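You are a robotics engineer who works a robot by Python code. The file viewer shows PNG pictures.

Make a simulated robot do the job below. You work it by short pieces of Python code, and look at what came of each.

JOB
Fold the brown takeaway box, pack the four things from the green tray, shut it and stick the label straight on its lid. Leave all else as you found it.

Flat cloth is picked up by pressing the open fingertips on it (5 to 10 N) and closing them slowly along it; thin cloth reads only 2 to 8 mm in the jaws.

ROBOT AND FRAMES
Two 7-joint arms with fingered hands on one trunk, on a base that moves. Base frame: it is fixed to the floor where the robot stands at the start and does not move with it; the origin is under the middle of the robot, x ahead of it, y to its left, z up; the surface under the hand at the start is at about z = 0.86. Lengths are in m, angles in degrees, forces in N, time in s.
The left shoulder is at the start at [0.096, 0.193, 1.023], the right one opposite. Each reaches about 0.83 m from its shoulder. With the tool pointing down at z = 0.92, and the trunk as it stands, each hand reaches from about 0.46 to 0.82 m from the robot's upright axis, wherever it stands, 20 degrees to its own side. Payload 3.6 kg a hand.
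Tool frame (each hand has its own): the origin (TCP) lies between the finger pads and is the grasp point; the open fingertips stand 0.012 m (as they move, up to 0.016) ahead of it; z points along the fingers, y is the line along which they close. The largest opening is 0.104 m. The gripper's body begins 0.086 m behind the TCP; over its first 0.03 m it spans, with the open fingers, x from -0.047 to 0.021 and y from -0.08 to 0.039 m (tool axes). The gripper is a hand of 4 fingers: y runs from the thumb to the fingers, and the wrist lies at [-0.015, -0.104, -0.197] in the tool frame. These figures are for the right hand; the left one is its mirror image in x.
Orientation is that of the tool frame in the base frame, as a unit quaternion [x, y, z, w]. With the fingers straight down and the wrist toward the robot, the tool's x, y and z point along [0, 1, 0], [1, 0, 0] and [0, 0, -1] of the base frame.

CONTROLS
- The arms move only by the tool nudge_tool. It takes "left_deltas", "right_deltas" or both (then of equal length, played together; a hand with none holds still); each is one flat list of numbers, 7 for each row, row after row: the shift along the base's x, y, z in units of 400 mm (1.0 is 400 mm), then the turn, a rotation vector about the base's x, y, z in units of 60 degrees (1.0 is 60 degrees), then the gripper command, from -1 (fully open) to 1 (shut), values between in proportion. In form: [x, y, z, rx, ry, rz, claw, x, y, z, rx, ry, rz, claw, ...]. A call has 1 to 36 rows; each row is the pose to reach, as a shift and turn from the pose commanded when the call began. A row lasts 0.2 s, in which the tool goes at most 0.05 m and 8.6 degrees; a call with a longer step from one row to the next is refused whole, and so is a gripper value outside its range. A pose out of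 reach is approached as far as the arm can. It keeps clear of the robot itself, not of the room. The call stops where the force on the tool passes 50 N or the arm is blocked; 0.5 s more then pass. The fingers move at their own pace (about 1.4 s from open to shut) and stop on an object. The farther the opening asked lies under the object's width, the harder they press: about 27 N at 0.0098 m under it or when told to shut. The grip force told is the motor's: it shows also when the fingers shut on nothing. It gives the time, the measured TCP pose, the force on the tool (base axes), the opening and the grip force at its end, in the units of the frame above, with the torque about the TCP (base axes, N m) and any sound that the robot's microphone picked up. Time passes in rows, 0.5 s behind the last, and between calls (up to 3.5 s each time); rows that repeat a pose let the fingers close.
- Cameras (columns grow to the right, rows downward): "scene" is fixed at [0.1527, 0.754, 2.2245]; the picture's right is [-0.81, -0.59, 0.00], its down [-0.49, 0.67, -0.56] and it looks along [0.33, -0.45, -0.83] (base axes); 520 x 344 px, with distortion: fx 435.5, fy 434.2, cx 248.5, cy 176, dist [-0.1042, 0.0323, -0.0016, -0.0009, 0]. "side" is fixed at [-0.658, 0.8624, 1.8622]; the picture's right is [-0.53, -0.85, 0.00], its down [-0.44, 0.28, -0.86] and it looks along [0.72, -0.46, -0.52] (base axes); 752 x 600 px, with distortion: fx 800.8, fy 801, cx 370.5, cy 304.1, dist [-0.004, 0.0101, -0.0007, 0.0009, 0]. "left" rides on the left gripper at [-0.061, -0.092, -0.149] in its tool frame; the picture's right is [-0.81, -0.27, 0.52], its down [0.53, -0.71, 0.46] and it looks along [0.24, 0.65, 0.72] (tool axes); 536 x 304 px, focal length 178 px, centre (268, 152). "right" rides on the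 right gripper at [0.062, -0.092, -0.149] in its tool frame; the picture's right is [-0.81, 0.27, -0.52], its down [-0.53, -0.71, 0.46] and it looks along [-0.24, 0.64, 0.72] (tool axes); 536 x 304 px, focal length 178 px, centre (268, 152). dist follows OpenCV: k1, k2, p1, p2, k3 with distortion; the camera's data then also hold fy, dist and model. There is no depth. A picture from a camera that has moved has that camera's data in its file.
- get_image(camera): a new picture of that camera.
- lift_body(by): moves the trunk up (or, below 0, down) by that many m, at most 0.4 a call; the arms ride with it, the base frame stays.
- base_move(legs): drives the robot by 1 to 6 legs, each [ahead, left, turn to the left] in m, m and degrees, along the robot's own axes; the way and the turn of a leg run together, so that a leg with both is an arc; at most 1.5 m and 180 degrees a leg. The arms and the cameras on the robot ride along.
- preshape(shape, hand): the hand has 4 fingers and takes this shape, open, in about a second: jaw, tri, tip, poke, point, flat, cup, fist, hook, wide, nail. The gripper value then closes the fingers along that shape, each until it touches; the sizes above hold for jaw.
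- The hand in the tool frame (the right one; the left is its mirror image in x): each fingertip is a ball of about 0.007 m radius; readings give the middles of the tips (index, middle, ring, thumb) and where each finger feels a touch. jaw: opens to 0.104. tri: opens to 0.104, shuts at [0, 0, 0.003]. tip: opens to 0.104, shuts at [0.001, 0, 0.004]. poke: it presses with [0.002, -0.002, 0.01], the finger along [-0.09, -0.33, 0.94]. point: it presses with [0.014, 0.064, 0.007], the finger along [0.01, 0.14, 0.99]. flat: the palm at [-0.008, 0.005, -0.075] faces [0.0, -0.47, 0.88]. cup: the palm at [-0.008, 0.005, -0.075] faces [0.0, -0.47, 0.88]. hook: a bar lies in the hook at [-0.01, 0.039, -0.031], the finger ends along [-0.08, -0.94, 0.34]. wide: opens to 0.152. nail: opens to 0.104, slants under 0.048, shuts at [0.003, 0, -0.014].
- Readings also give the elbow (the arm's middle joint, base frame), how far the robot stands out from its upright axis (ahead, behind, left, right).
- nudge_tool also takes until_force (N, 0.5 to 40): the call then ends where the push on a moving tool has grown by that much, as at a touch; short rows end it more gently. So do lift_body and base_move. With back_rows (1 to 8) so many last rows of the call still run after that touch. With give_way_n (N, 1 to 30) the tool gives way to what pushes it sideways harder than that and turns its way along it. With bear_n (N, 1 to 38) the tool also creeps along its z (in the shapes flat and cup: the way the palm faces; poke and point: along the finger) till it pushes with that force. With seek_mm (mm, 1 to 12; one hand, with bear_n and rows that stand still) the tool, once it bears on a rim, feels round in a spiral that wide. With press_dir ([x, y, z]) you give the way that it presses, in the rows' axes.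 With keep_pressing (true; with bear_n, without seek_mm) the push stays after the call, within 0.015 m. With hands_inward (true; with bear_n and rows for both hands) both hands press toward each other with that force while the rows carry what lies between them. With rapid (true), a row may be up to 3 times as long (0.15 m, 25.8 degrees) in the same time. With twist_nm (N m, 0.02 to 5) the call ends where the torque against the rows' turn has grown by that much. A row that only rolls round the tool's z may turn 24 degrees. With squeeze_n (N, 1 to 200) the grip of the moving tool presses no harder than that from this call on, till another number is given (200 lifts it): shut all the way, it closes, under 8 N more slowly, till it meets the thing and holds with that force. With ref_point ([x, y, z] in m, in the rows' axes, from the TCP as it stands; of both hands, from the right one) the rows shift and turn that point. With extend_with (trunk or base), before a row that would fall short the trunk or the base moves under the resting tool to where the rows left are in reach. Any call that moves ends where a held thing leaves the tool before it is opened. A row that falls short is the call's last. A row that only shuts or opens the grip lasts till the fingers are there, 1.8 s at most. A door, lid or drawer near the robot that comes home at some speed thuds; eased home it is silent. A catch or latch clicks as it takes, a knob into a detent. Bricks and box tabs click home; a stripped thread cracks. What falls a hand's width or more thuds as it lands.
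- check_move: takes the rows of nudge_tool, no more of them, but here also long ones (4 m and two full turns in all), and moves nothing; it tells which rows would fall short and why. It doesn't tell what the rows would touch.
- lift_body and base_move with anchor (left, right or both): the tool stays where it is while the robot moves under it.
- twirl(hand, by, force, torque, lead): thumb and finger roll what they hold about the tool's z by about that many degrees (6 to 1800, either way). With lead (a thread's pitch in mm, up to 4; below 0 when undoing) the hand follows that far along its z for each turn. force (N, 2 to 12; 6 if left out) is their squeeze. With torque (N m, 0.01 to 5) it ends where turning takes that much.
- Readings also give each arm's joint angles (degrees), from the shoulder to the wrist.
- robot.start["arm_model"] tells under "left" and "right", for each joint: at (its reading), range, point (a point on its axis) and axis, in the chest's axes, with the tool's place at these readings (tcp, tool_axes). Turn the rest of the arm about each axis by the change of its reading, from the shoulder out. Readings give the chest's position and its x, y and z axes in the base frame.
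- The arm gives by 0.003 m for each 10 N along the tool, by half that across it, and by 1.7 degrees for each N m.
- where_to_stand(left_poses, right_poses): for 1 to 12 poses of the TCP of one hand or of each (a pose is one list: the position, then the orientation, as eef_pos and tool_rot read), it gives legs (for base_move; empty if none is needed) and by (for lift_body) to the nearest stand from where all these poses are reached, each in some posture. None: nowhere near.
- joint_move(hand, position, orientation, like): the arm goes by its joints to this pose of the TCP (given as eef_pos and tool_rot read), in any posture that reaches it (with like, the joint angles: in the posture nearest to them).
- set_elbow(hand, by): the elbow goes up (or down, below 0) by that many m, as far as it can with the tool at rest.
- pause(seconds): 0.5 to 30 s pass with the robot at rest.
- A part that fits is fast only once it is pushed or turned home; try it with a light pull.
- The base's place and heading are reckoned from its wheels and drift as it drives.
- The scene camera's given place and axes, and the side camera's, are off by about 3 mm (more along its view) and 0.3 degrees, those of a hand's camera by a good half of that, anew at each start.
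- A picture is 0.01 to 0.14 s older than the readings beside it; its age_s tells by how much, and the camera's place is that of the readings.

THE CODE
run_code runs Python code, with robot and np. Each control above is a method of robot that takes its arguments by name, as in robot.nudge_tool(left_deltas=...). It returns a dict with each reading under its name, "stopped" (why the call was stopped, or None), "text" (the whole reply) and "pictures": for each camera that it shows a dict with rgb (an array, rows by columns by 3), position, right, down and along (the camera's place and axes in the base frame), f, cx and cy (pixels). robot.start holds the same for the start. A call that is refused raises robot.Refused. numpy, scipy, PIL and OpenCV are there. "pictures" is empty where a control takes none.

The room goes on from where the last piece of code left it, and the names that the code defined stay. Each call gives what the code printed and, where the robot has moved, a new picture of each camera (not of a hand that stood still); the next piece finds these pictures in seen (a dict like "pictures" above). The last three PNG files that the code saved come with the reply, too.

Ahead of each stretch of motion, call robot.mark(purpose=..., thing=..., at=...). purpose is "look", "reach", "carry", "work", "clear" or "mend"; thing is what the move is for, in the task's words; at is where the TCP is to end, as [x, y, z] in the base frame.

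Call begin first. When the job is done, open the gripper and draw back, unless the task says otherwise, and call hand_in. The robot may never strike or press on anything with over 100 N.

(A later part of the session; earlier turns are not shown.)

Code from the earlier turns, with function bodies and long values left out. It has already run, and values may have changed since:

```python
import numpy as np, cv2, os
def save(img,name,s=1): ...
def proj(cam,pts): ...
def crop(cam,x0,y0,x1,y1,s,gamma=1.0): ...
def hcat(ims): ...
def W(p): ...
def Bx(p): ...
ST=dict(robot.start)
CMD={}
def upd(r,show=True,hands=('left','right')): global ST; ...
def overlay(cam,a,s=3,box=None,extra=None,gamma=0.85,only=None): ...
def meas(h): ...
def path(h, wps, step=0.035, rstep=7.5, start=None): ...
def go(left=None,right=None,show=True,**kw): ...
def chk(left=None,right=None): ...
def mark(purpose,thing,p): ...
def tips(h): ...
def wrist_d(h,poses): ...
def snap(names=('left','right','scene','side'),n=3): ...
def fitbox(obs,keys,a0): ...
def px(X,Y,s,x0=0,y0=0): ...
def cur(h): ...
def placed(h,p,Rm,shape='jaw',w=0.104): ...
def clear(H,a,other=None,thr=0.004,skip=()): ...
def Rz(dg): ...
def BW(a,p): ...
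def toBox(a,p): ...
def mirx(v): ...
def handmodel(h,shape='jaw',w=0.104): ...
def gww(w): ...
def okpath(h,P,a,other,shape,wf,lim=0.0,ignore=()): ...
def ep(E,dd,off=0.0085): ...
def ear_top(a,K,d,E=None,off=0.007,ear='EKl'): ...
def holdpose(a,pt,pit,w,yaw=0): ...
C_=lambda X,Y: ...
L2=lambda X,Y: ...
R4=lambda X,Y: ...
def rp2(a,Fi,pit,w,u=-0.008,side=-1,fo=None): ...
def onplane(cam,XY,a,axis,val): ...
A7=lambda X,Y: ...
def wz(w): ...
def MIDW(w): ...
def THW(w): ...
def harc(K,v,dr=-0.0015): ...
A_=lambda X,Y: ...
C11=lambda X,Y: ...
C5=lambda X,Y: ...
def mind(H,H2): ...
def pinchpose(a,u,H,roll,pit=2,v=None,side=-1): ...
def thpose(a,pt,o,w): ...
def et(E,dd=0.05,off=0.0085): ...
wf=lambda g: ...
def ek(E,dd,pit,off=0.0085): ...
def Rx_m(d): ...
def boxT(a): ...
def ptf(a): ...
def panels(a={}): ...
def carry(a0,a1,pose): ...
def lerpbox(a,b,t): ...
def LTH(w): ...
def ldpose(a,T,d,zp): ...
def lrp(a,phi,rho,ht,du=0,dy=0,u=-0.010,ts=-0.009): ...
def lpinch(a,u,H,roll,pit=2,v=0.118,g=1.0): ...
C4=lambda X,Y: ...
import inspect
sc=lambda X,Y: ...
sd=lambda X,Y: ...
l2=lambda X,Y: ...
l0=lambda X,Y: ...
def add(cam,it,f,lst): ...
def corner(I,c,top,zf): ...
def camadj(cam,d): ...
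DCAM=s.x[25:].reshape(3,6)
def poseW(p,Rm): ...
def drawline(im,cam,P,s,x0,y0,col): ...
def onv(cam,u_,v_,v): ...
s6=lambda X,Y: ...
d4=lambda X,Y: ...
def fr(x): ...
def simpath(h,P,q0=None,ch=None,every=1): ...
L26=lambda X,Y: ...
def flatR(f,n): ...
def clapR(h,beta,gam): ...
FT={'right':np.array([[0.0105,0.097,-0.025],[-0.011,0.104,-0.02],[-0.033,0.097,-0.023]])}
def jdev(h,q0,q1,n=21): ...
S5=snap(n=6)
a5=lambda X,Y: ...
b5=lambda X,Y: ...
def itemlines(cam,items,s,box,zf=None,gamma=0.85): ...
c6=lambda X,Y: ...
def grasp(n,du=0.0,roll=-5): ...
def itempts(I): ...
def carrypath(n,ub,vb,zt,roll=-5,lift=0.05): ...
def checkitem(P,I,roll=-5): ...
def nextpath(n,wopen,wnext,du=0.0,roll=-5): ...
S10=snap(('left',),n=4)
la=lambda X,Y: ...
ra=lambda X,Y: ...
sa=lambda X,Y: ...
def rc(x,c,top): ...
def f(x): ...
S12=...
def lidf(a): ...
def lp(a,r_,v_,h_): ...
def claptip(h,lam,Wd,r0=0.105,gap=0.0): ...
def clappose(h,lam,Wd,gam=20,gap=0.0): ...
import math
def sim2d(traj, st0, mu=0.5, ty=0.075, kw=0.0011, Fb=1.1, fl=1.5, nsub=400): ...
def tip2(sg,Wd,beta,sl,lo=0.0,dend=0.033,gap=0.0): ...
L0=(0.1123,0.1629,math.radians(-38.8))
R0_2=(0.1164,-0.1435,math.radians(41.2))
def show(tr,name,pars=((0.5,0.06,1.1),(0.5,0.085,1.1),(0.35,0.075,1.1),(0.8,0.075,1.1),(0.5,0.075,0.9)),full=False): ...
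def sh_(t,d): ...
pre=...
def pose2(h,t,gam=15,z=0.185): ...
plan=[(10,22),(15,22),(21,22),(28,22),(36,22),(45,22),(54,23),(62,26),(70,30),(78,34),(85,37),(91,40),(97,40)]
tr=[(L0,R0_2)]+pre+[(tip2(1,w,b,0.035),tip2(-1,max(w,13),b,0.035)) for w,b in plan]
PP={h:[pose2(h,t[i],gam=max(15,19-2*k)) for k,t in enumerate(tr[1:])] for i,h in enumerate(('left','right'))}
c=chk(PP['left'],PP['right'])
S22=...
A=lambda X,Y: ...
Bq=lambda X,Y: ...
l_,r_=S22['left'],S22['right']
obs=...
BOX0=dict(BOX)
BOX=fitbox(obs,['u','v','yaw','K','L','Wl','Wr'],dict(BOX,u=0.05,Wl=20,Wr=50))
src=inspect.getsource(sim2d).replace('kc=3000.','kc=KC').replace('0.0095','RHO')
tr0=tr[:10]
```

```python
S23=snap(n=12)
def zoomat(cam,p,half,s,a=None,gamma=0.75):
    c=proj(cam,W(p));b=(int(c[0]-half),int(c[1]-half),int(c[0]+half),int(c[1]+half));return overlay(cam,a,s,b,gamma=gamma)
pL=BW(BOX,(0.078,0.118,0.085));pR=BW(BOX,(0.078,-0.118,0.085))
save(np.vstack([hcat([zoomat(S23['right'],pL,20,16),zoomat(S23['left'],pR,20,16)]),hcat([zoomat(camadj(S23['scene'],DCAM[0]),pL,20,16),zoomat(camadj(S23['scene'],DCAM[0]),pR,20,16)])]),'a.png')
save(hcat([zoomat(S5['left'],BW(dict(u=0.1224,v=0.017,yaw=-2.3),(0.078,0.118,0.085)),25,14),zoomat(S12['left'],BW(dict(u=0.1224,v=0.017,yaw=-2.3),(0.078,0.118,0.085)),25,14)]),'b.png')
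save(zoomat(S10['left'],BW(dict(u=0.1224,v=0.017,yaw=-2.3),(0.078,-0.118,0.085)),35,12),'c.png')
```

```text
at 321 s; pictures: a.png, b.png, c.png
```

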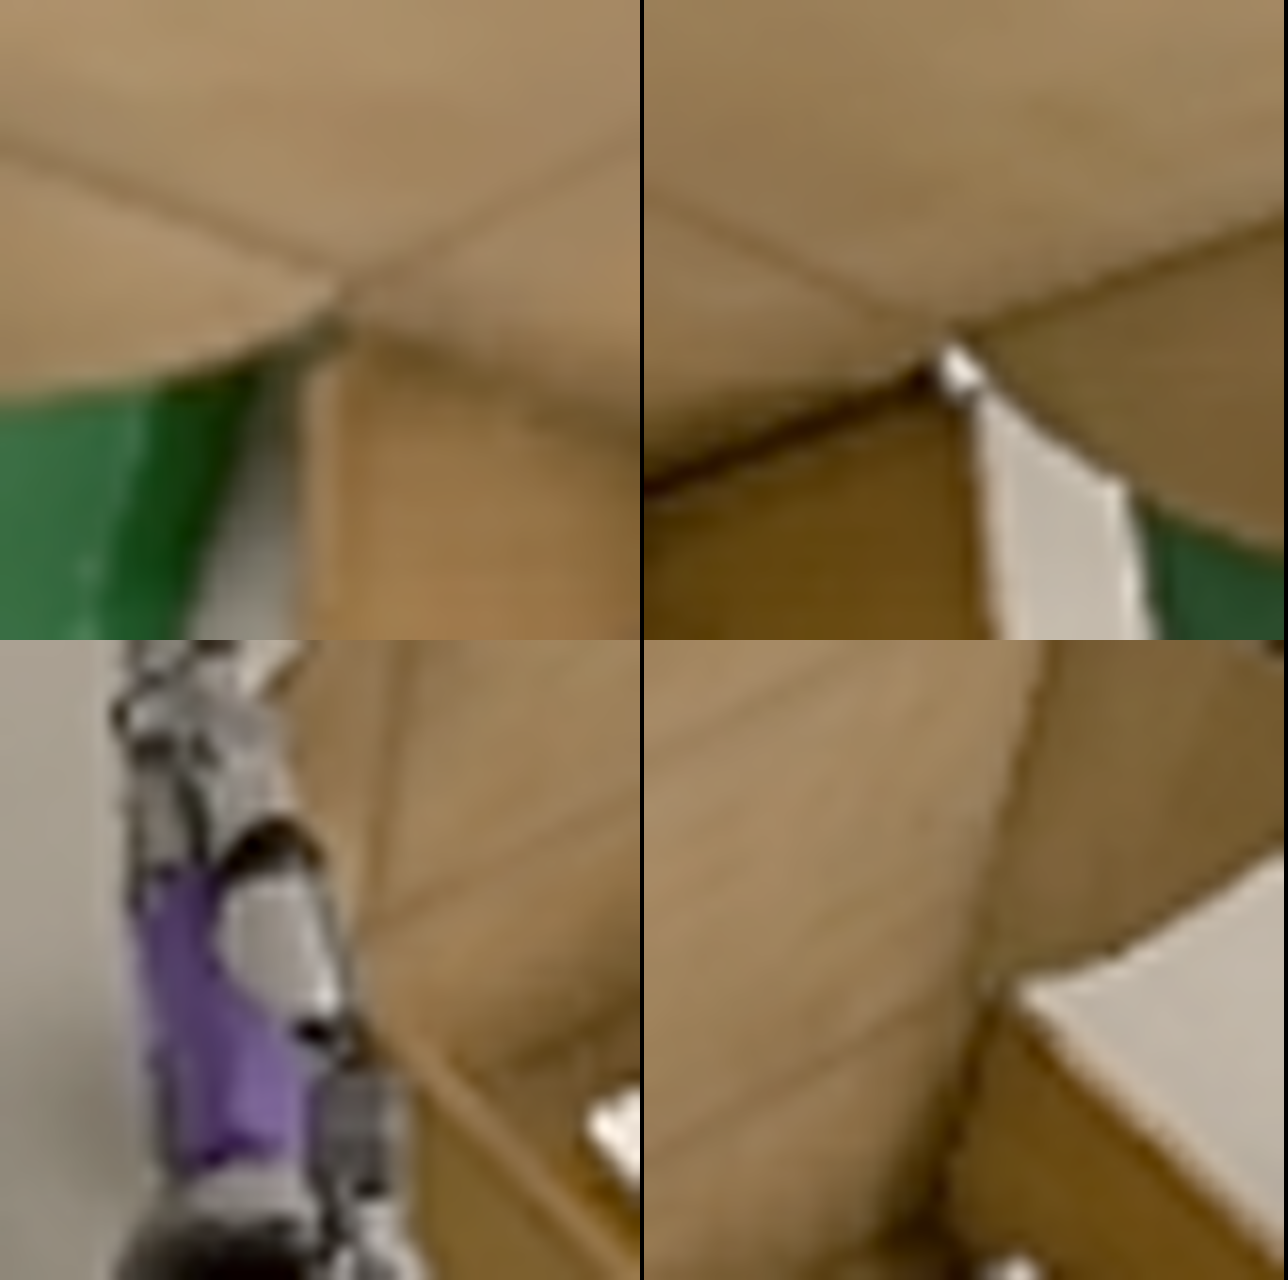

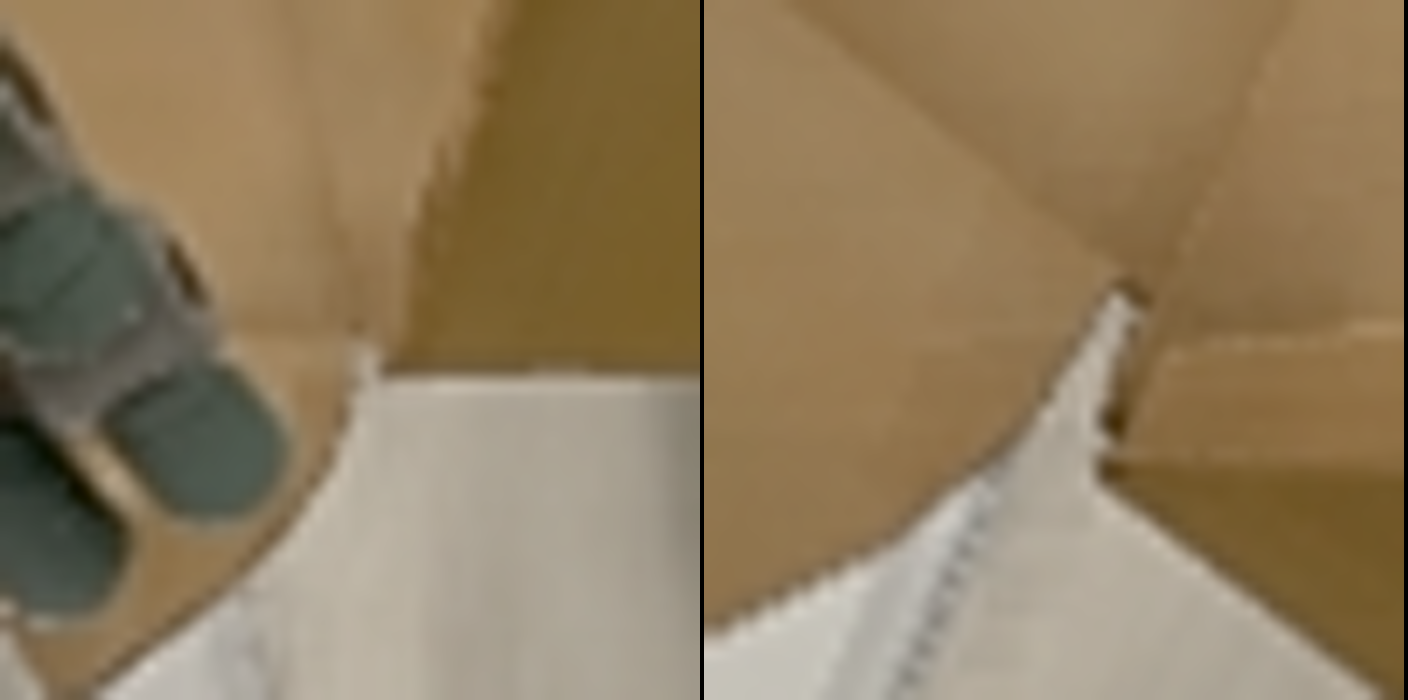

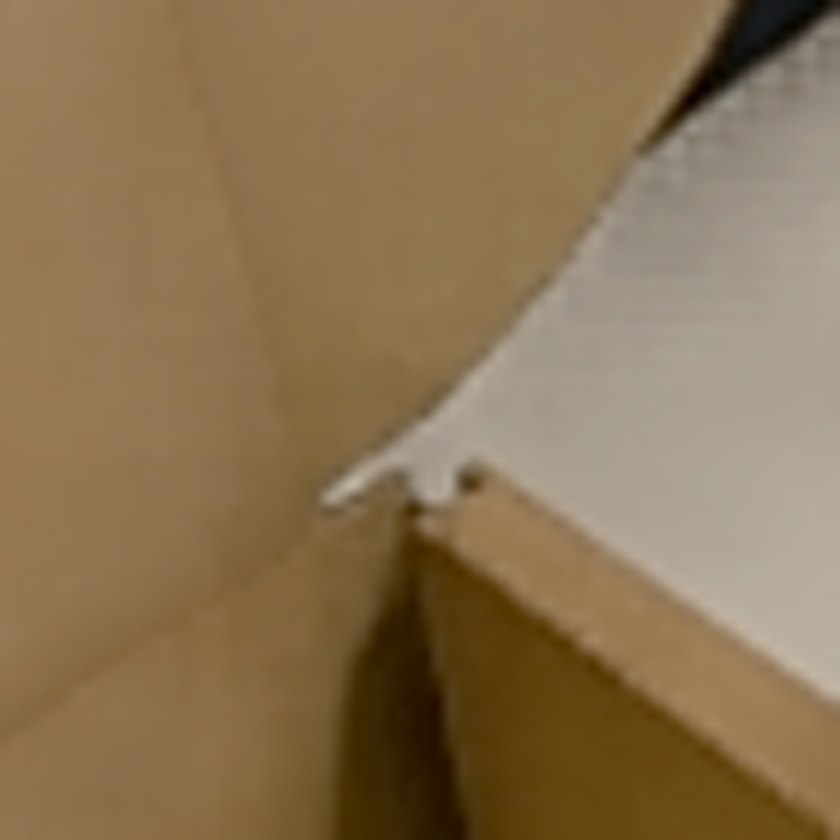

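```python
mark('work','wings of the lid',cur('left')[0])
before={h:meas(h) for h in('left','right')}
r=upd(robot.lift_body(by=0.08,anchor='both'))
print(Bx(r['left_elbow']),Bx(r['right_elbow']),Bx(r['chest position']),r['trunk travel left (down, up)'])
for h in before: print(h,(meas(h)[0]-before[h][0]).round(4),(CMD[h][0]-meas(h)[0]).round(4))
S24=snap(n=5)
save(overlay(S24['left'],BOX,5.5,(170,70,420,300)),'a.png');save(overlay(S24['right'],BOX,5.5,(116,70,366,300)),'b.png')
```

```text
t 323.2 stopped: None
  left B [0.0488 0.138  1.0757] y [ 0.97  0.06 -0.23] z [ 0.03 -0.99 -0.12] F_B [1.  2.3 0.8] w 0.0002 gf 0.1 q [3.1, 20.1, 8.8, 118.3, 79.8, -60.9, 44.7]
  right B [ 0.0281 -0.1091  1.0754] y [ 0.96 -0.18 -0.22] z [ 0.15  0.98 -0.13] F_B [-0.8 -1.1 -0.9] w 0.0003 gf 0.1 q [-2.9, 11.2, 17.9, 125.2, 74.2, -65.3, 44.5]
  > left_touch: [-, -, [0.0334, 0.0816, -0.0331], -]
  > right_touch: [-, -, [-0.0321, 0.0581, -0.0458], -]
[-0.338   0.3285  1.0147] [-0.3711 -0.2346  1.0035] [-0.3585  0.026   1.3111] [-0.531, 0.005]
left [ 0.0005 -0.0016 -0.0017] [-0.0013 -0.001   0.0017]
right [-0.0007  0.0015 -0.0019] [0.0042 0.0003 0.002 ]
at 324 s; pictures: scene, side, a.png, b.png
```

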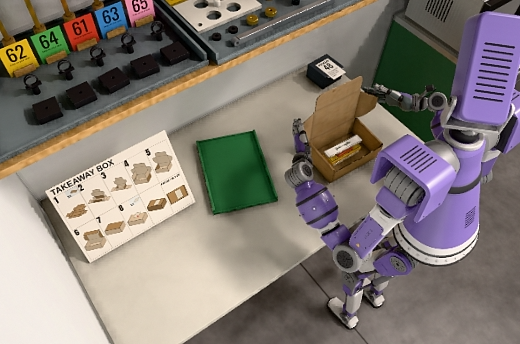

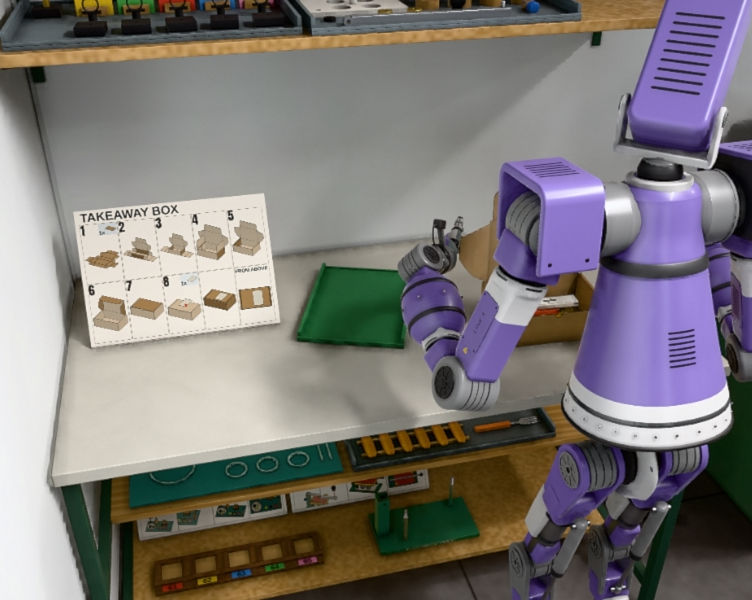

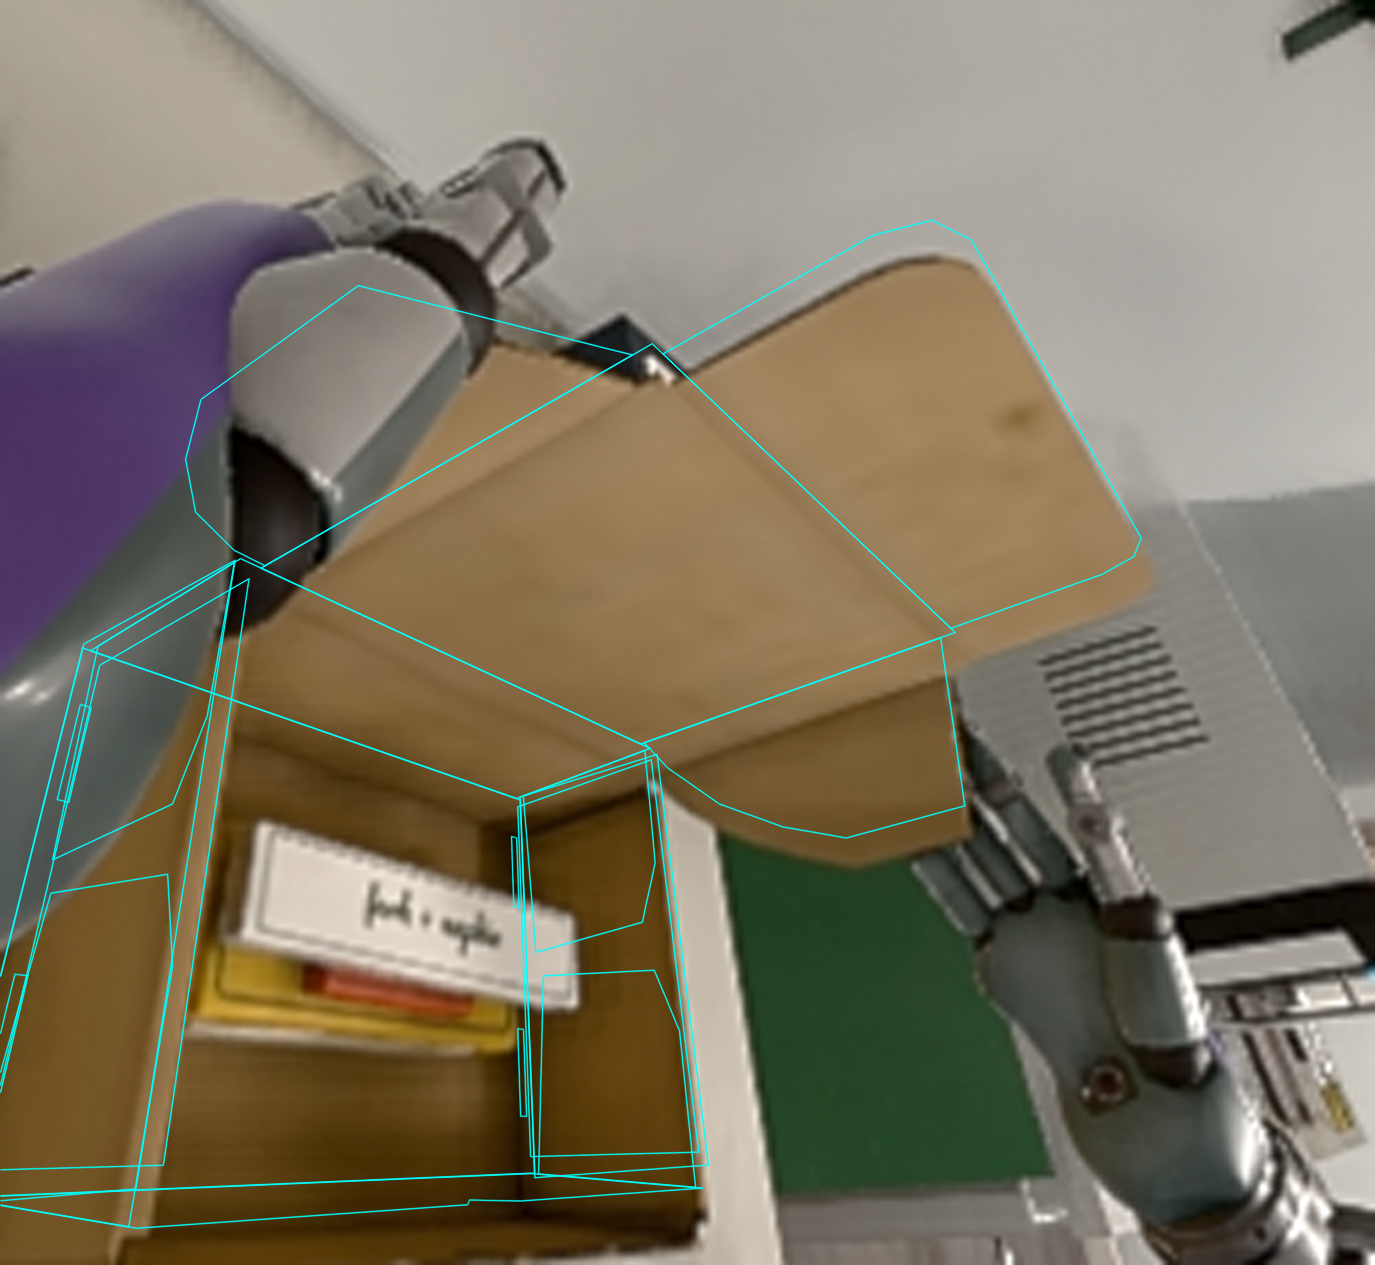

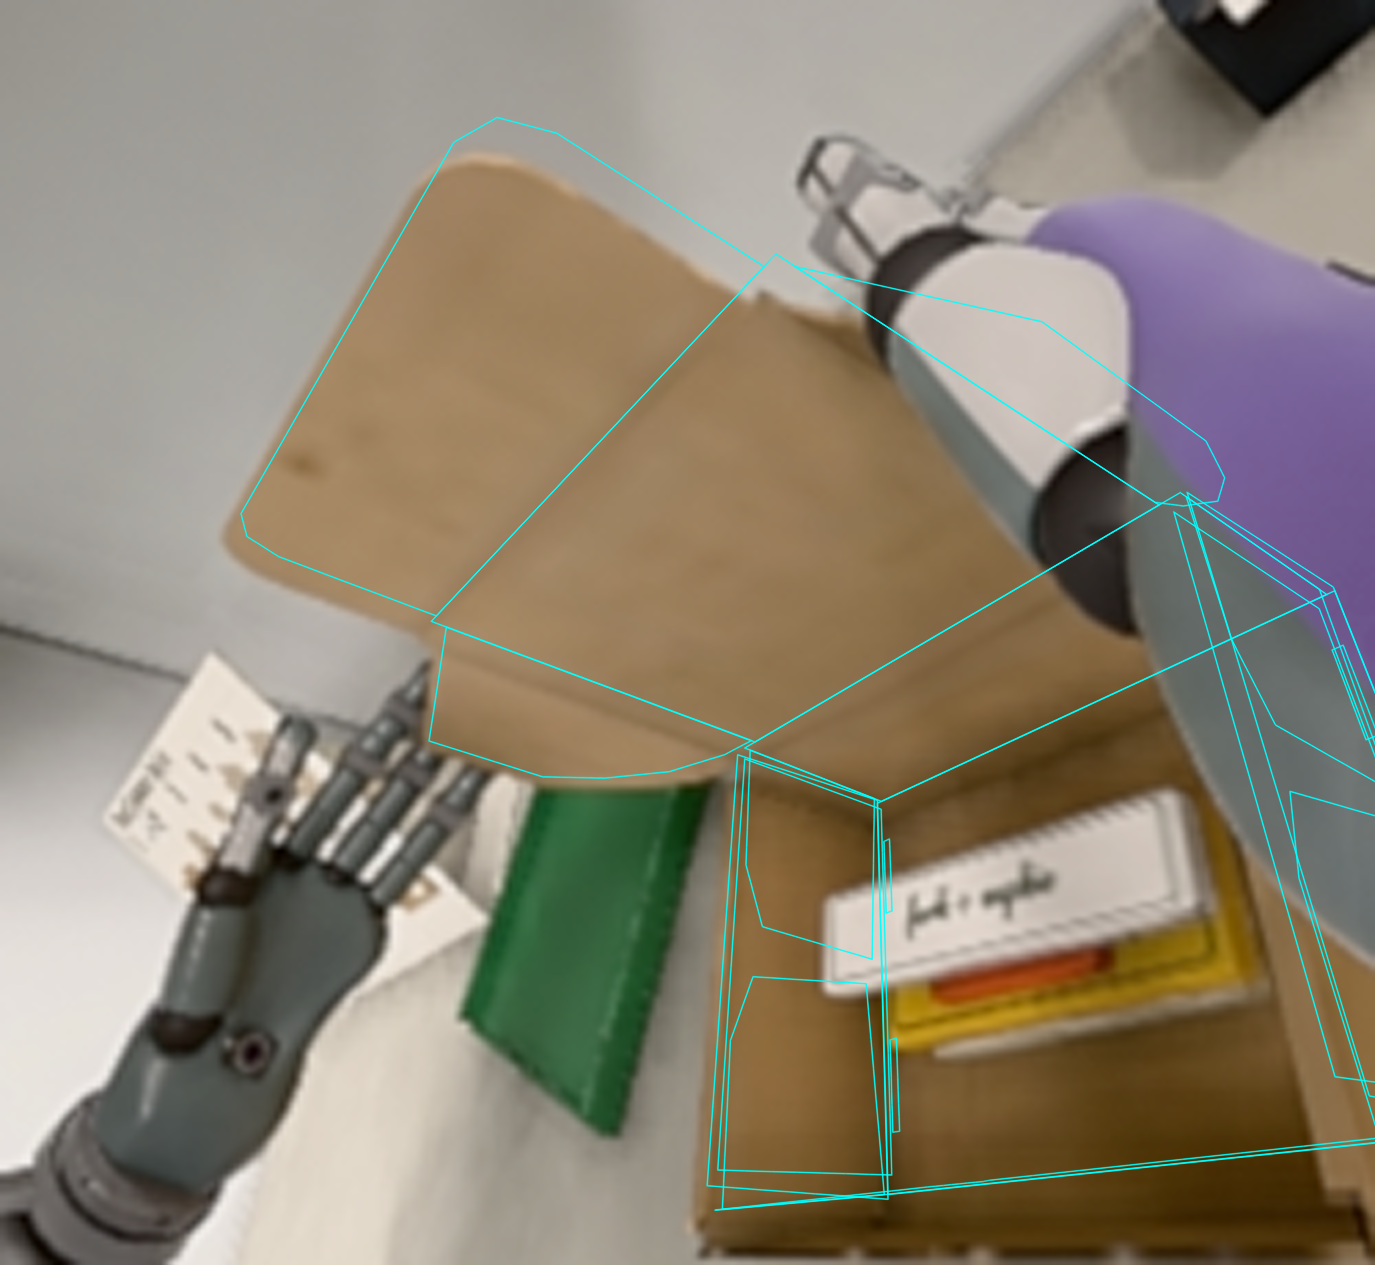

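```python
l_,r_=S24['left'],S24['right']
obs=[(l_,'F',(-0.158,-0.118),A(705,1240)),(l_,'K',(0.158,-0.118),A(652,785)),(l_,'L',(0.308,0.11),A(665,380)),(l_,'L',(0.308,-0.11),A(958,668)),(l_,'Wr',(0.277,-0.181),A(970,835)),(l_,'Wr',(0.224,-0.181),A(858,867)),(l_,'floor',(0.075,-0.1135),A(515,843)),
(r_,'F',(-0.158,0.118),Bq(703,1255)),(r_,'K',(0.158,0.118),Bq(730,772)),(r_,'L',(0.308,-0.11),Bq(760,293)),(r_,'L',(0.308,0.11),Bq(422,637)),(r_,'Wl',(0.277,0.181),Bq(424,747)),(r_,'floor',(0.075,0.1135),Bq(880,822))]
BOX=fitbox(obs,['u','v','yaw','K','L','Wl','Wr'],BOX)
def state2(h):
    p,Rm=meas(h);t=toBox(BOX,p+Rm@FT[h][1]);f=Rz(BOX['yaw']).T@Rm@np.array([0,0.882,0.471]);return (t[0],t[1],math.atan2(f[1],f[0]))
for h in('left','right'):
    p,Rm=meas(h);print(h,np.round(state2(h),4),[toBox(BOX,p+Rm@np.array(t)).round(3) for t in ST[h+'_touch'] if t is not None and not isinstance(t,str)])
src=inspect.getsource(sim2d).replace('kc=3000.','kc=2000.').replace('if di<0.0095 and','rho=0.009 if typ==2 else 0.0045\n                    if di<rho and').replace('N=kc*(0.0095-di)','N=kc*(rho-di)').replace('m_=mu*(1.5 if typ==2 else 1)*N','m_=(0.8 if typ==2 else mu)*N').replace('def sim2d','def sim2f');exec(src)
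for mu,ty in ((0.1,0.11),(0.2,0.11),(0.25,0.13)):
    o=sim2f(tr0,(0,0,0,0,math.radians(6),math.radians(15)),mu=mu,ty=ty,kw=0.0008,fl=2.0,nsub=2000);print(mu,ty,(o[-1]*[1e3,1e3,1,1e3,1,1,1,1,1,1]).round(1))
```

```text
{'u': 0.0332, 'v': 0.003, 'yaw': -2.1587, 'K': 87.4125, 'L': 0.2763, 'Wl': 4.7547, 'Wr': 37.8233} res [-0.3  1.   0.2 -0.3 -1.7 -1.3  1.5 -0.2  1.1 -0.1 -0.4 -0.  -0.8 -2.   0.4 -0.3  2.1  0.3  2.   0.4  0.2  1.7  0.4  0.1  1.3  0.7]
left [ 0.1088  0.1658 -0.409 ] [array([0.079, 0.179, 0.168])]
right [ 0.0962 -0.1474  0.359 ] [array([ 0.042, -0.169,  0.177])]
0.1 0.11 [-47.6  -7.   -7.6   0.7  11.3  24.   -0.9  -2.   -0.6   2. ]
0.2 0.11 [-37.8  -8.9  -5.7   0.7  14.7  30.4  -1.   -2.8  -0.5   2.6]
0.25 0.13 [-29.3  -9.5  -4.4   0.7  18.3  34.5  -1.   -3.4  -0.4   3.1]
at 324 s; pictures: none, as the robot has not moved
```

```python
def tip3(sg,Wd,beta,sl,gap=0.0):
    # finger shaft on the wing's edge, or the tip on its face, whichever touches first
    w=math.radians(Wd);b=math.radians(beta)
    hh=-0.071*math.sin(w)+sl*math.cos(b)+(0.0045+gap)*math.sin(b);vv=0.11+0.071*math.cos(w)-sl*math.sin(b)+(0.0045+gap)*math.cos(b)
    dist=hh*math.cos(w)+(vv-0.11)*math.sin(w)
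    if dist<0.009+gap: e=0.009+gap-dist;hh+=e*math.cos(w);vv+=e*math.sin(w)
    return (0.0805+hh,sg*vv,-sg*b)
Ls,Rs=state2('left'),state2('right')
def mk(bl0,bl,br,over):
    tr=[(Ls,Rs)]
    for t in (1/3,2/3,1): tr.append((tip3(1,5,23+(bl0-23)*t,0.034),tip3(-1,38,20.5+(br-20.5)*t,0.052)))
    for w in (46,55,65,75,84,90): tr.append((tip3(1,5,bl0,0.034),tip3(-1,w,br,0.052)))
    Rb=tip3(-1,90,br,0.055)
    for k,w in enumerate((5,8,13,20,28,37,46,56,66,76,84,90)):
        b=bl if w<20 else np.interp(w,[20,50],[bl,br]);tr.append((tip3(1,w,b,np.interp(w,[20,70],[0.034,0.05]),gap=-over*(k>0)*(w<50)),Rb))
    return tr
for bl0,bl,br in ((10,15,3),(10,20,3),(10,10,3),(10,15,-2)):
    tr=mk(bl0,bl,br,0.001);print(bl0,bl,br)
    for mu,ty in ((0.12,0.11),(0.25,0.11),(0.2,0.14)):
        o=sim2f(tr,(0,0,0,0,math.radians(5),math.radians(38)),mu=mu,ty=ty,kw=0.0008,fl=2.0,nsub=1500)
        print('  ',mu,ty,(o[8]*[1e3,1e3,1,1e3,1,1,1,1,1,1]).round(0)[:6],(o[-1]*[1e3,1e3,1,1e3,1,1,1,1,1,1]).round(0),'maxW',o[:,5].max().round(0),'maxF',np.abs(o[:,6:]).max().round(1),'yaw',np.abs(o[:,2]).max().round(1))
```

```text
10 15 3
   0.12 0.11 [-6. 48.  2.  0.  1. 38.] [-48.  22. -10.   0.   1.  62.  -1.  -2.   0.   2.] maxW 63.0 maxF 4.1 yaw 10.1
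   0.25 0.11 [-11.  48.  -1.   0.   1.  39.] [-39.  14.  -5.   0.   1.  70.  -1.  -3.   1.   3.] maxW 70.0 maxF 4.8 yaw 5.0
   0.2 0.14 [-10.  48.   0.   0.   1.  39.] [-46.  20.  -9.   0.   1.  64.  -1.  -3.   0.   3.] maxW 64.0 maxF 4.7 yaw 8.8
10 20 3
   0.12 0.11 [-6. 48.  2.  0.  1. 38.] [-48.  22. -10.   0.   1.  62.  -1.  -2.   0.   2.] maxW 63.0 maxF 4.1 yaw 10.1
   0.25 0.11 [-11.  48.  -1.   0.   1.  39.] [-38.  14.  -5.   0.   1.  70.  -1.  -3.   1.   3.] maxW 70.0 maxF 4.7 yaw 5.0
   0.2 0.14 [-10.  48.   0.   0.   1.  39.] [-45.  20.  -9.   0.   1.  64.  -1.  -3.   0.   3.] maxW 64.0 maxF 4.7 yaw 8.7
10 10 3
   0.12 0.11 [-6. 48.  2.  0.  1. 38.] [-48.  22. -10.   0.   1.  62.  -1.  -2.   0.   2.] maxW 63.0 maxF 4.1 yaw 10.1
   0.25 0.11 [-11.  48.  -1.   0.   1.  39.] [-39.  14.  -5.   0.   1.  70.  -1.  -3.   1.   3.] maxW 70.0 maxF 4.8 yaw 5.1
   0.2 0.14 [-10.  48.   0.   0.   1.  39.] [-46.  20.  -9.   0.   1.  64.  -1.  -3.   0.   3.] maxW 64.0 maxF 4.7 yaw 8.8
10 15 -2
   0.12 0.11 [-3. 48.  5.  0.  1. 37.] [-21.   0.   5.   0.   1.  86.  -1.  -4.   0.   3.] maxW 86.0 maxF 5.4 yaw 7.1
   0.25 0.11 [-9. 50.  1.  0.  1. 39.] [-2. -9. 13.  0.  1. 89. -1. -4.  1.  3.] maxW 89.0 maxF 6.0 yaw 13.4
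   0.2 0.14 [-6. 50.  3.  0.  1. 38.] [-5. -8. 12.  0.  1. 89. -1. -5.  1.  3.] maxW 89.0 maxF 6.0 yaw 12.1
at 324 s; pictures: none, as the robot has not moved
```

```python
def fpose(h,k,pt,beta,gam):
    Rm=clapR(h,beta,gam);return BW(BOX,pt)-Rm@FT[h][k],Rm,-1
def edgepose(h,Wd,beta,sl=0.04,gap=0.0,gam=15,z=0.186,lo=0.0):
    sg=1 if h=='left' else -1;w=math.radians(Wd);b=math.radians(beta);rho=0.0005+gap
    hh=-0.071*math.sin(w)+sl*math.cos(b)+rho*math.sin(b);vv=0.11+0.071*math.cos(w)-sl*math.sin(b)+rho*math.cos(b)
    dist=hh*math.cos(w)+(vv-0.11)*math.sin(w)
    if dist<0.0085+gap: e=0.0085+gap-dist;hh+=e*math.cos(w);vv+=e*math.sin(w)
    return fpose(h,1,(0.0845-lo+hh,sg*vv,z),beta,gam)
CMD.pop('left',None);CMD.pop('right',None)
tR=toBox(BOX,tips('right'))[2];print(tR)
PR=path('right',[fpose('right',2,tR+[-0.008,-0.012,0],20,15)+(0.012,),fpose('right',2,(0.022,-0.184,0.16),20,16)+(0.025,),fpose('right',2,(0.0,-0.16,0.135),20,18)+(0.02,),fpose('right',2,(-0.008,-0.118,0.108),20,18)+(0.02,),fpose('right',2,(-0.008,-0.117,0.098),20,18)+(0.01,)])
PL=path('left',[edgepose('left',3,24,gap=0.005),edgepose('left',3,36,sl=0.038,gap=0.004)],rstep=2.0)
print(len(PR),len(PL))
for w in (22,38): print(okpath('right',PR,dict(BOX,Wr=w),None,'flat',lambda g:0.1,lim=0.002))
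print(wrist_d('right',PR),wrist_d('left',PL))
c=chk(PL,PR)
```

```text
[ 0.0823 -0.1532  0.1647]
12 7
CONTACTS [(0, ['idx-Wr -1', 'mid-Wr -8', 'ring-Wr -8']), (1, ['idx-Wr -0', 'mid-Wr -7', 'ring-Wr -7']), (2, ['idx-Wr -3', 'mid-Wr -8', 'ring-Wr -6']), (3, ['idx-Wr 0', 'mid-Wr -2'])]
False
CONTACTS [(0, ['mid-Wr -1', 'ring-Wr -0'])]
False
[0.327 0.325 0.316 0.308 0.3   0.295 0.29  0.291 0.292 0.294 0.298 0.302] [0.369 0.375 0.381 0.387 0.394 0.4   0.406]
every row is in reach
left fingertips at the last pose, as now bent (base frame): [[0.619, -0.187, 1.073], [0.622, -0.192, 1.047], [0.614, -0.179, 1.028], [0.599, -0.156, 1.111]]
right fingertips at the last pose, as now bent (base frame): [[0.427, -0.411, 1.003], [0.431, -0.41, 0.979], [0.413, -0.405, 0.961], [0.391, -0.411, 1.044]]
at 324 s; pictures: scene, side
```

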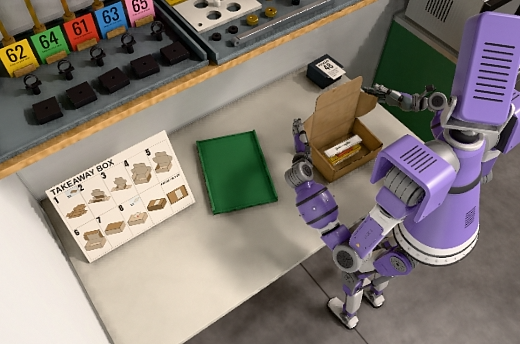

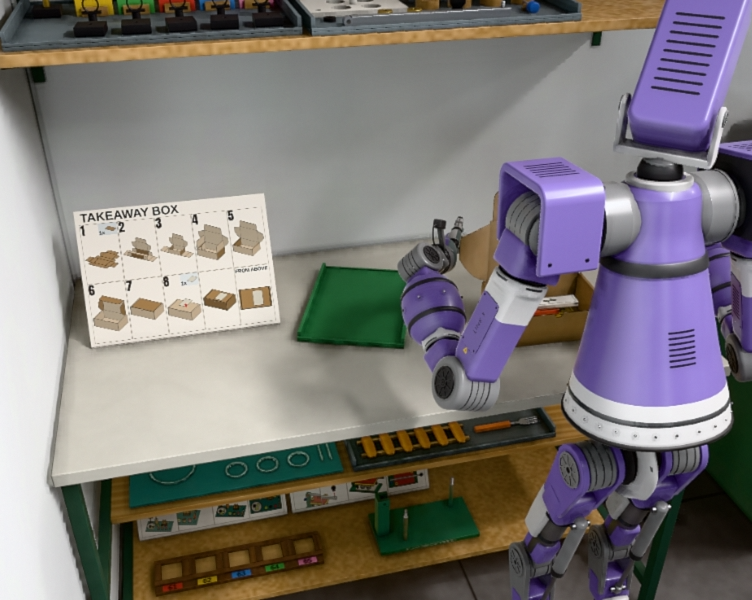

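```python
PR=path('right',[fpose('right',2,tR+[0.0,-0.022,0],20,15)+(0.012,),fpose('right',2,(0.025,-0.192,0.16),20,16)+(0.03,),fpose('right',2,(0.0,-0.16,0.135),20,18)+(0.025,),fpose('right',2,(-0.008,-0.118,0.108),20,18)+(0.025,),fpose('right',2,(-0.008,-0.117,0.098),20,18)+(0.01,)])
okpath('right',PR[2:],dict(BOX,Wr=22),None,'flat',lambda g:0.1,lim=0.002)
PL=[edgepose('left',3,24,gap=0.005)]*2+[edgepose('left',3,b,sl=0.038,gap=0.004) for b in np.linspace(25,36,len(PR)-2)]
if 'every row' in chk(PL,PR)['text']:
    mark('reach','side wall of the box, to hold it',PR[-1][0])
    r=go(PL,PR)
    S25=snap(n=5)
    a=dict(BOX,Wr=22,Wl=3)
    save(overlay(S25['left'],a,5.5,(170,70,420,300),extra=tips('right')),'a.png');save(overlay(S25['right'],a,2.6),'b.png')
    print(toBox(BOX,tips('right')).round(4))
```

```text
CONTACTS [(0, ['idx-Wr -0', 'mid-Wr -2', 'ring-Wr -1'])]
every row is in reach
left fingertips at the last pose, as now bent (base frame): [[0.619, -0.187, 1.073], [0.622, -0.192, 1.047], [0.614, -0.179, 1.028], [0.599, -0.156, 1.111]]
right fingertips at the last pose, as now bent (base frame): [[0.427, -0.411, 1.003], [0.431, -0.41, 0.979], [0.413, -0.405, 0.961], [0.391, -0.411, 1.044]]
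t 326.3 stopped: None
  left B [0.0491 0.156  1.0788] y [ 0.96 -0.15 -0.23] z [-0.18 -0.97 -0.13] F_B [0.3 1.  0.1] w 0.0002 gf 0.2 q [11.4, 25.4, 7.9, 106.8, 93.0, -71.5, 35.0]
  right B [-0.0574 -0.0681  1.0149] y [ 0.94 -0.19 -0.27] z [ 0.16  0.98 -0.14] F_B [ 0.3 -2.8 -0.1] w 0.0964 gf 0.1 q [-24.5, 11.8, 10.1, 131.1, 75.2, -50.2, 35.4]
  > left_touch: [-, -, [0.0314, 0.07, -0.0412], -]
  > right_touch: [-, -, [-0.0309, 0.0955, -0.0187], [0.0365, 0.0468, -0.0435]]
  > left joints allow a turn about the tool's z of: [110.0, -150.0]
  > right joints allow a turn about the tool's z of: [130.0, -200.0]
[[ 0.0033 -0.1128  0.1436]
 [ 0.0077 -0.1103  0.1192]
 [-0.0078 -0.1169  0.1005]
 [-0.0279 -0.1256  0.1826]]
at 326 s; pictures: scene, right, left, side, a.png, b.png
```

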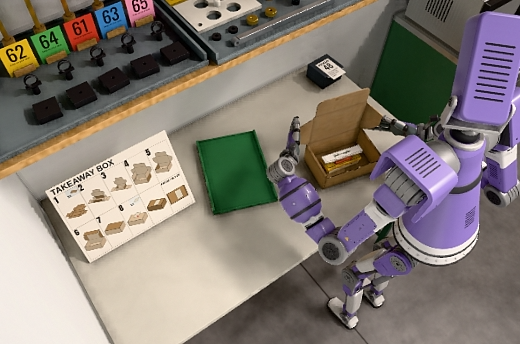

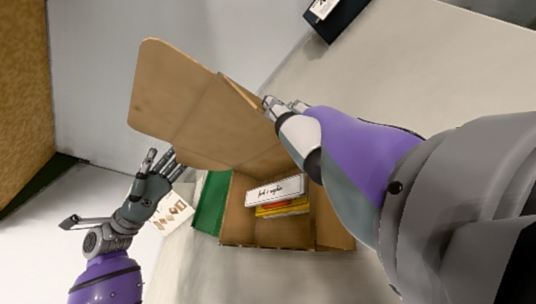

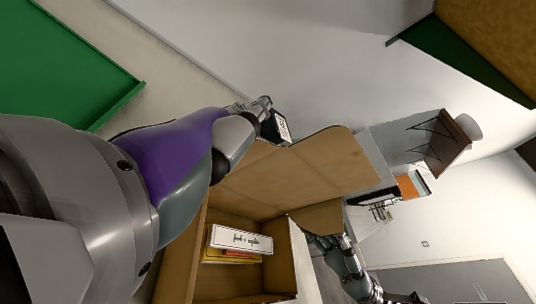

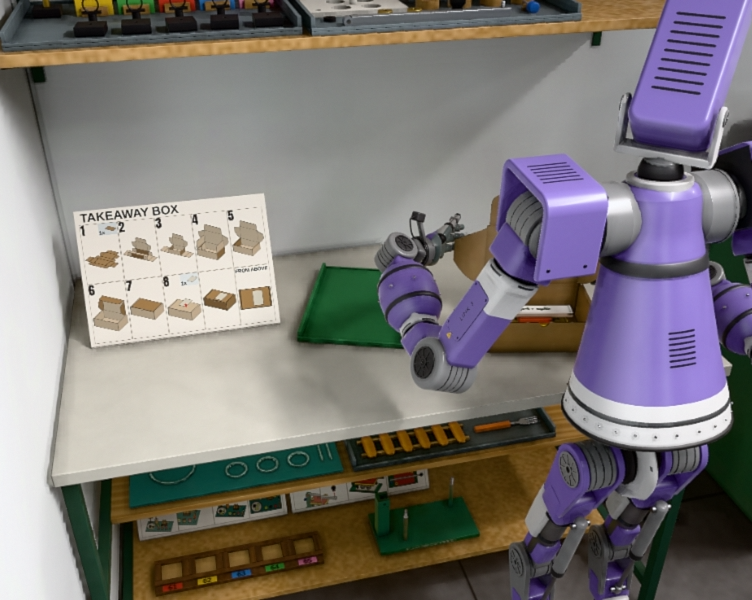

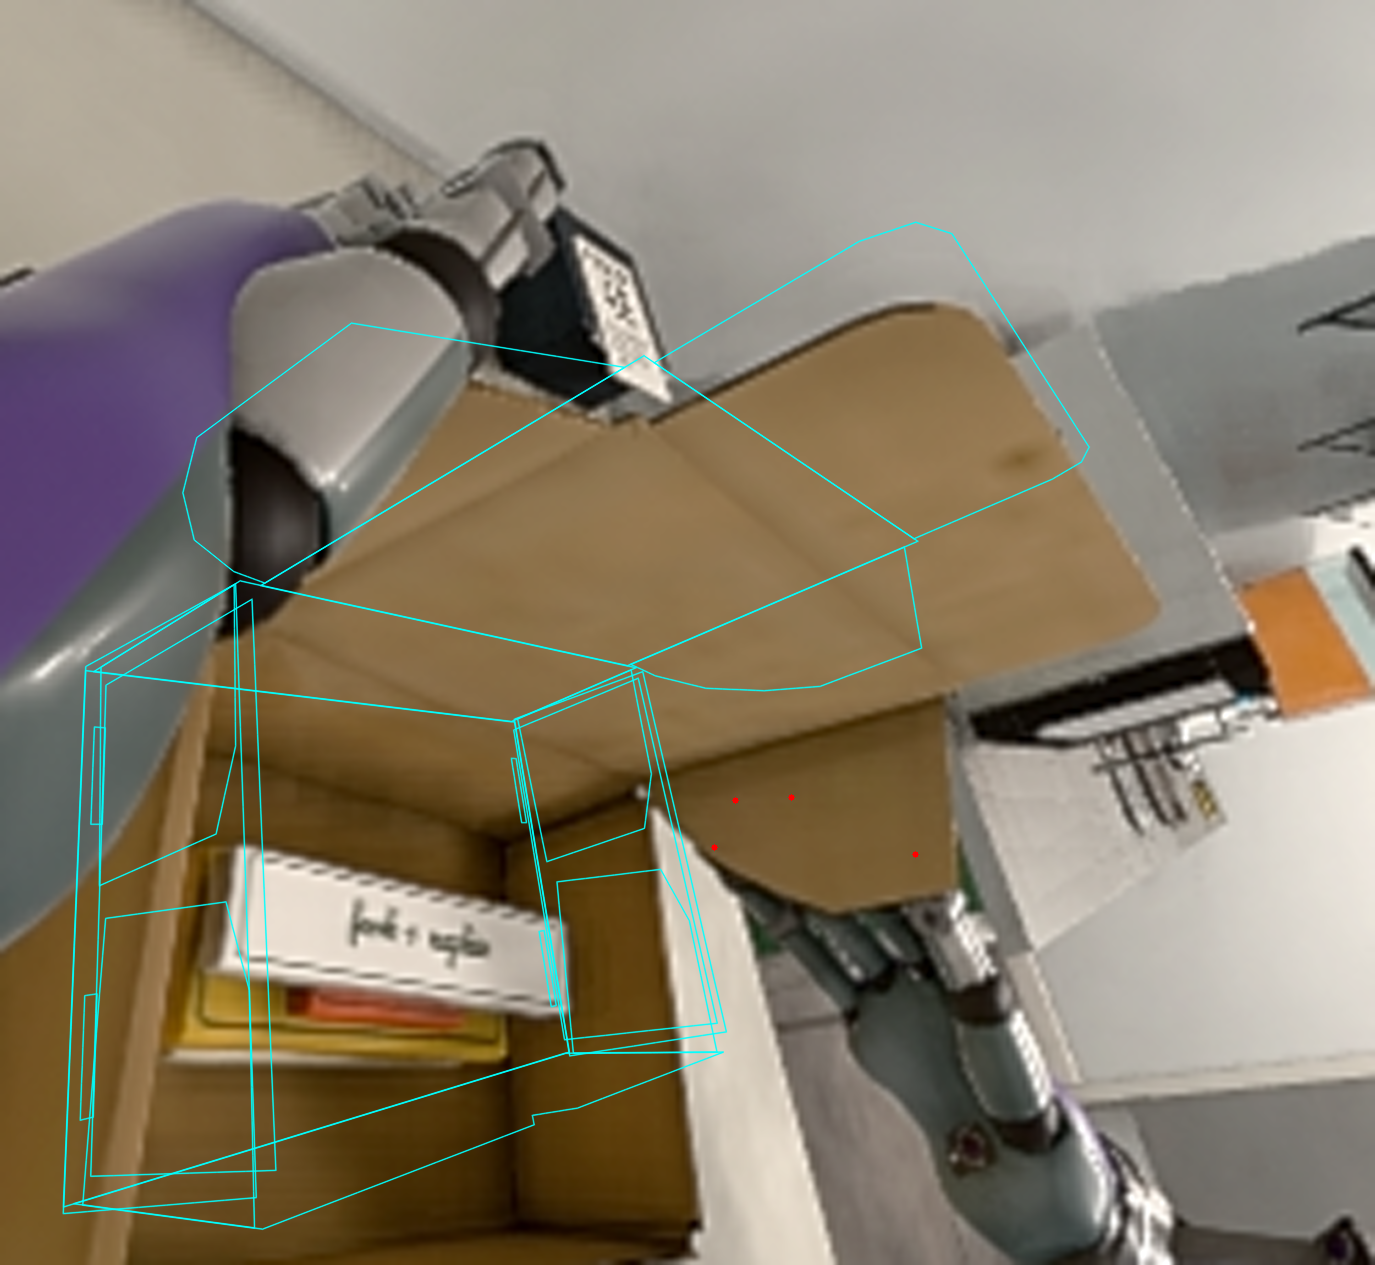

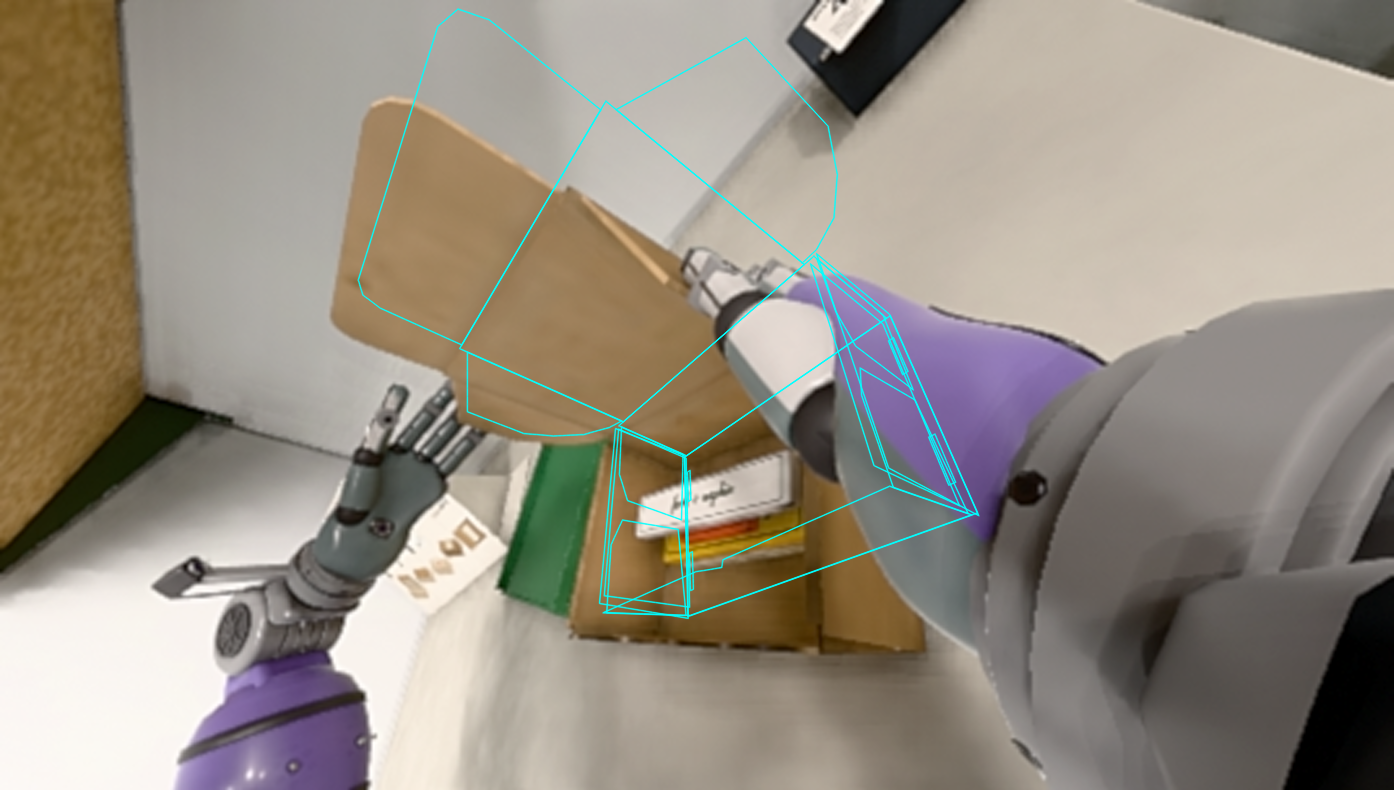

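```python
S25=snap(n=8);l_,r_=S25['left'],S25['right']
save(crop(r_,115,25,375,265,5.4,0.85),'a.png')
save(crop(l_,150,100,400,304,5.6,0.85),'b.png')
save(hcat([crop(S25['scene'],280,75,410,200,6),crop(S25['side'],430,190,620,370,4.16)]),'c.png')
```

```text
at 326 s; pictures: a.png, b.png, c.png
```

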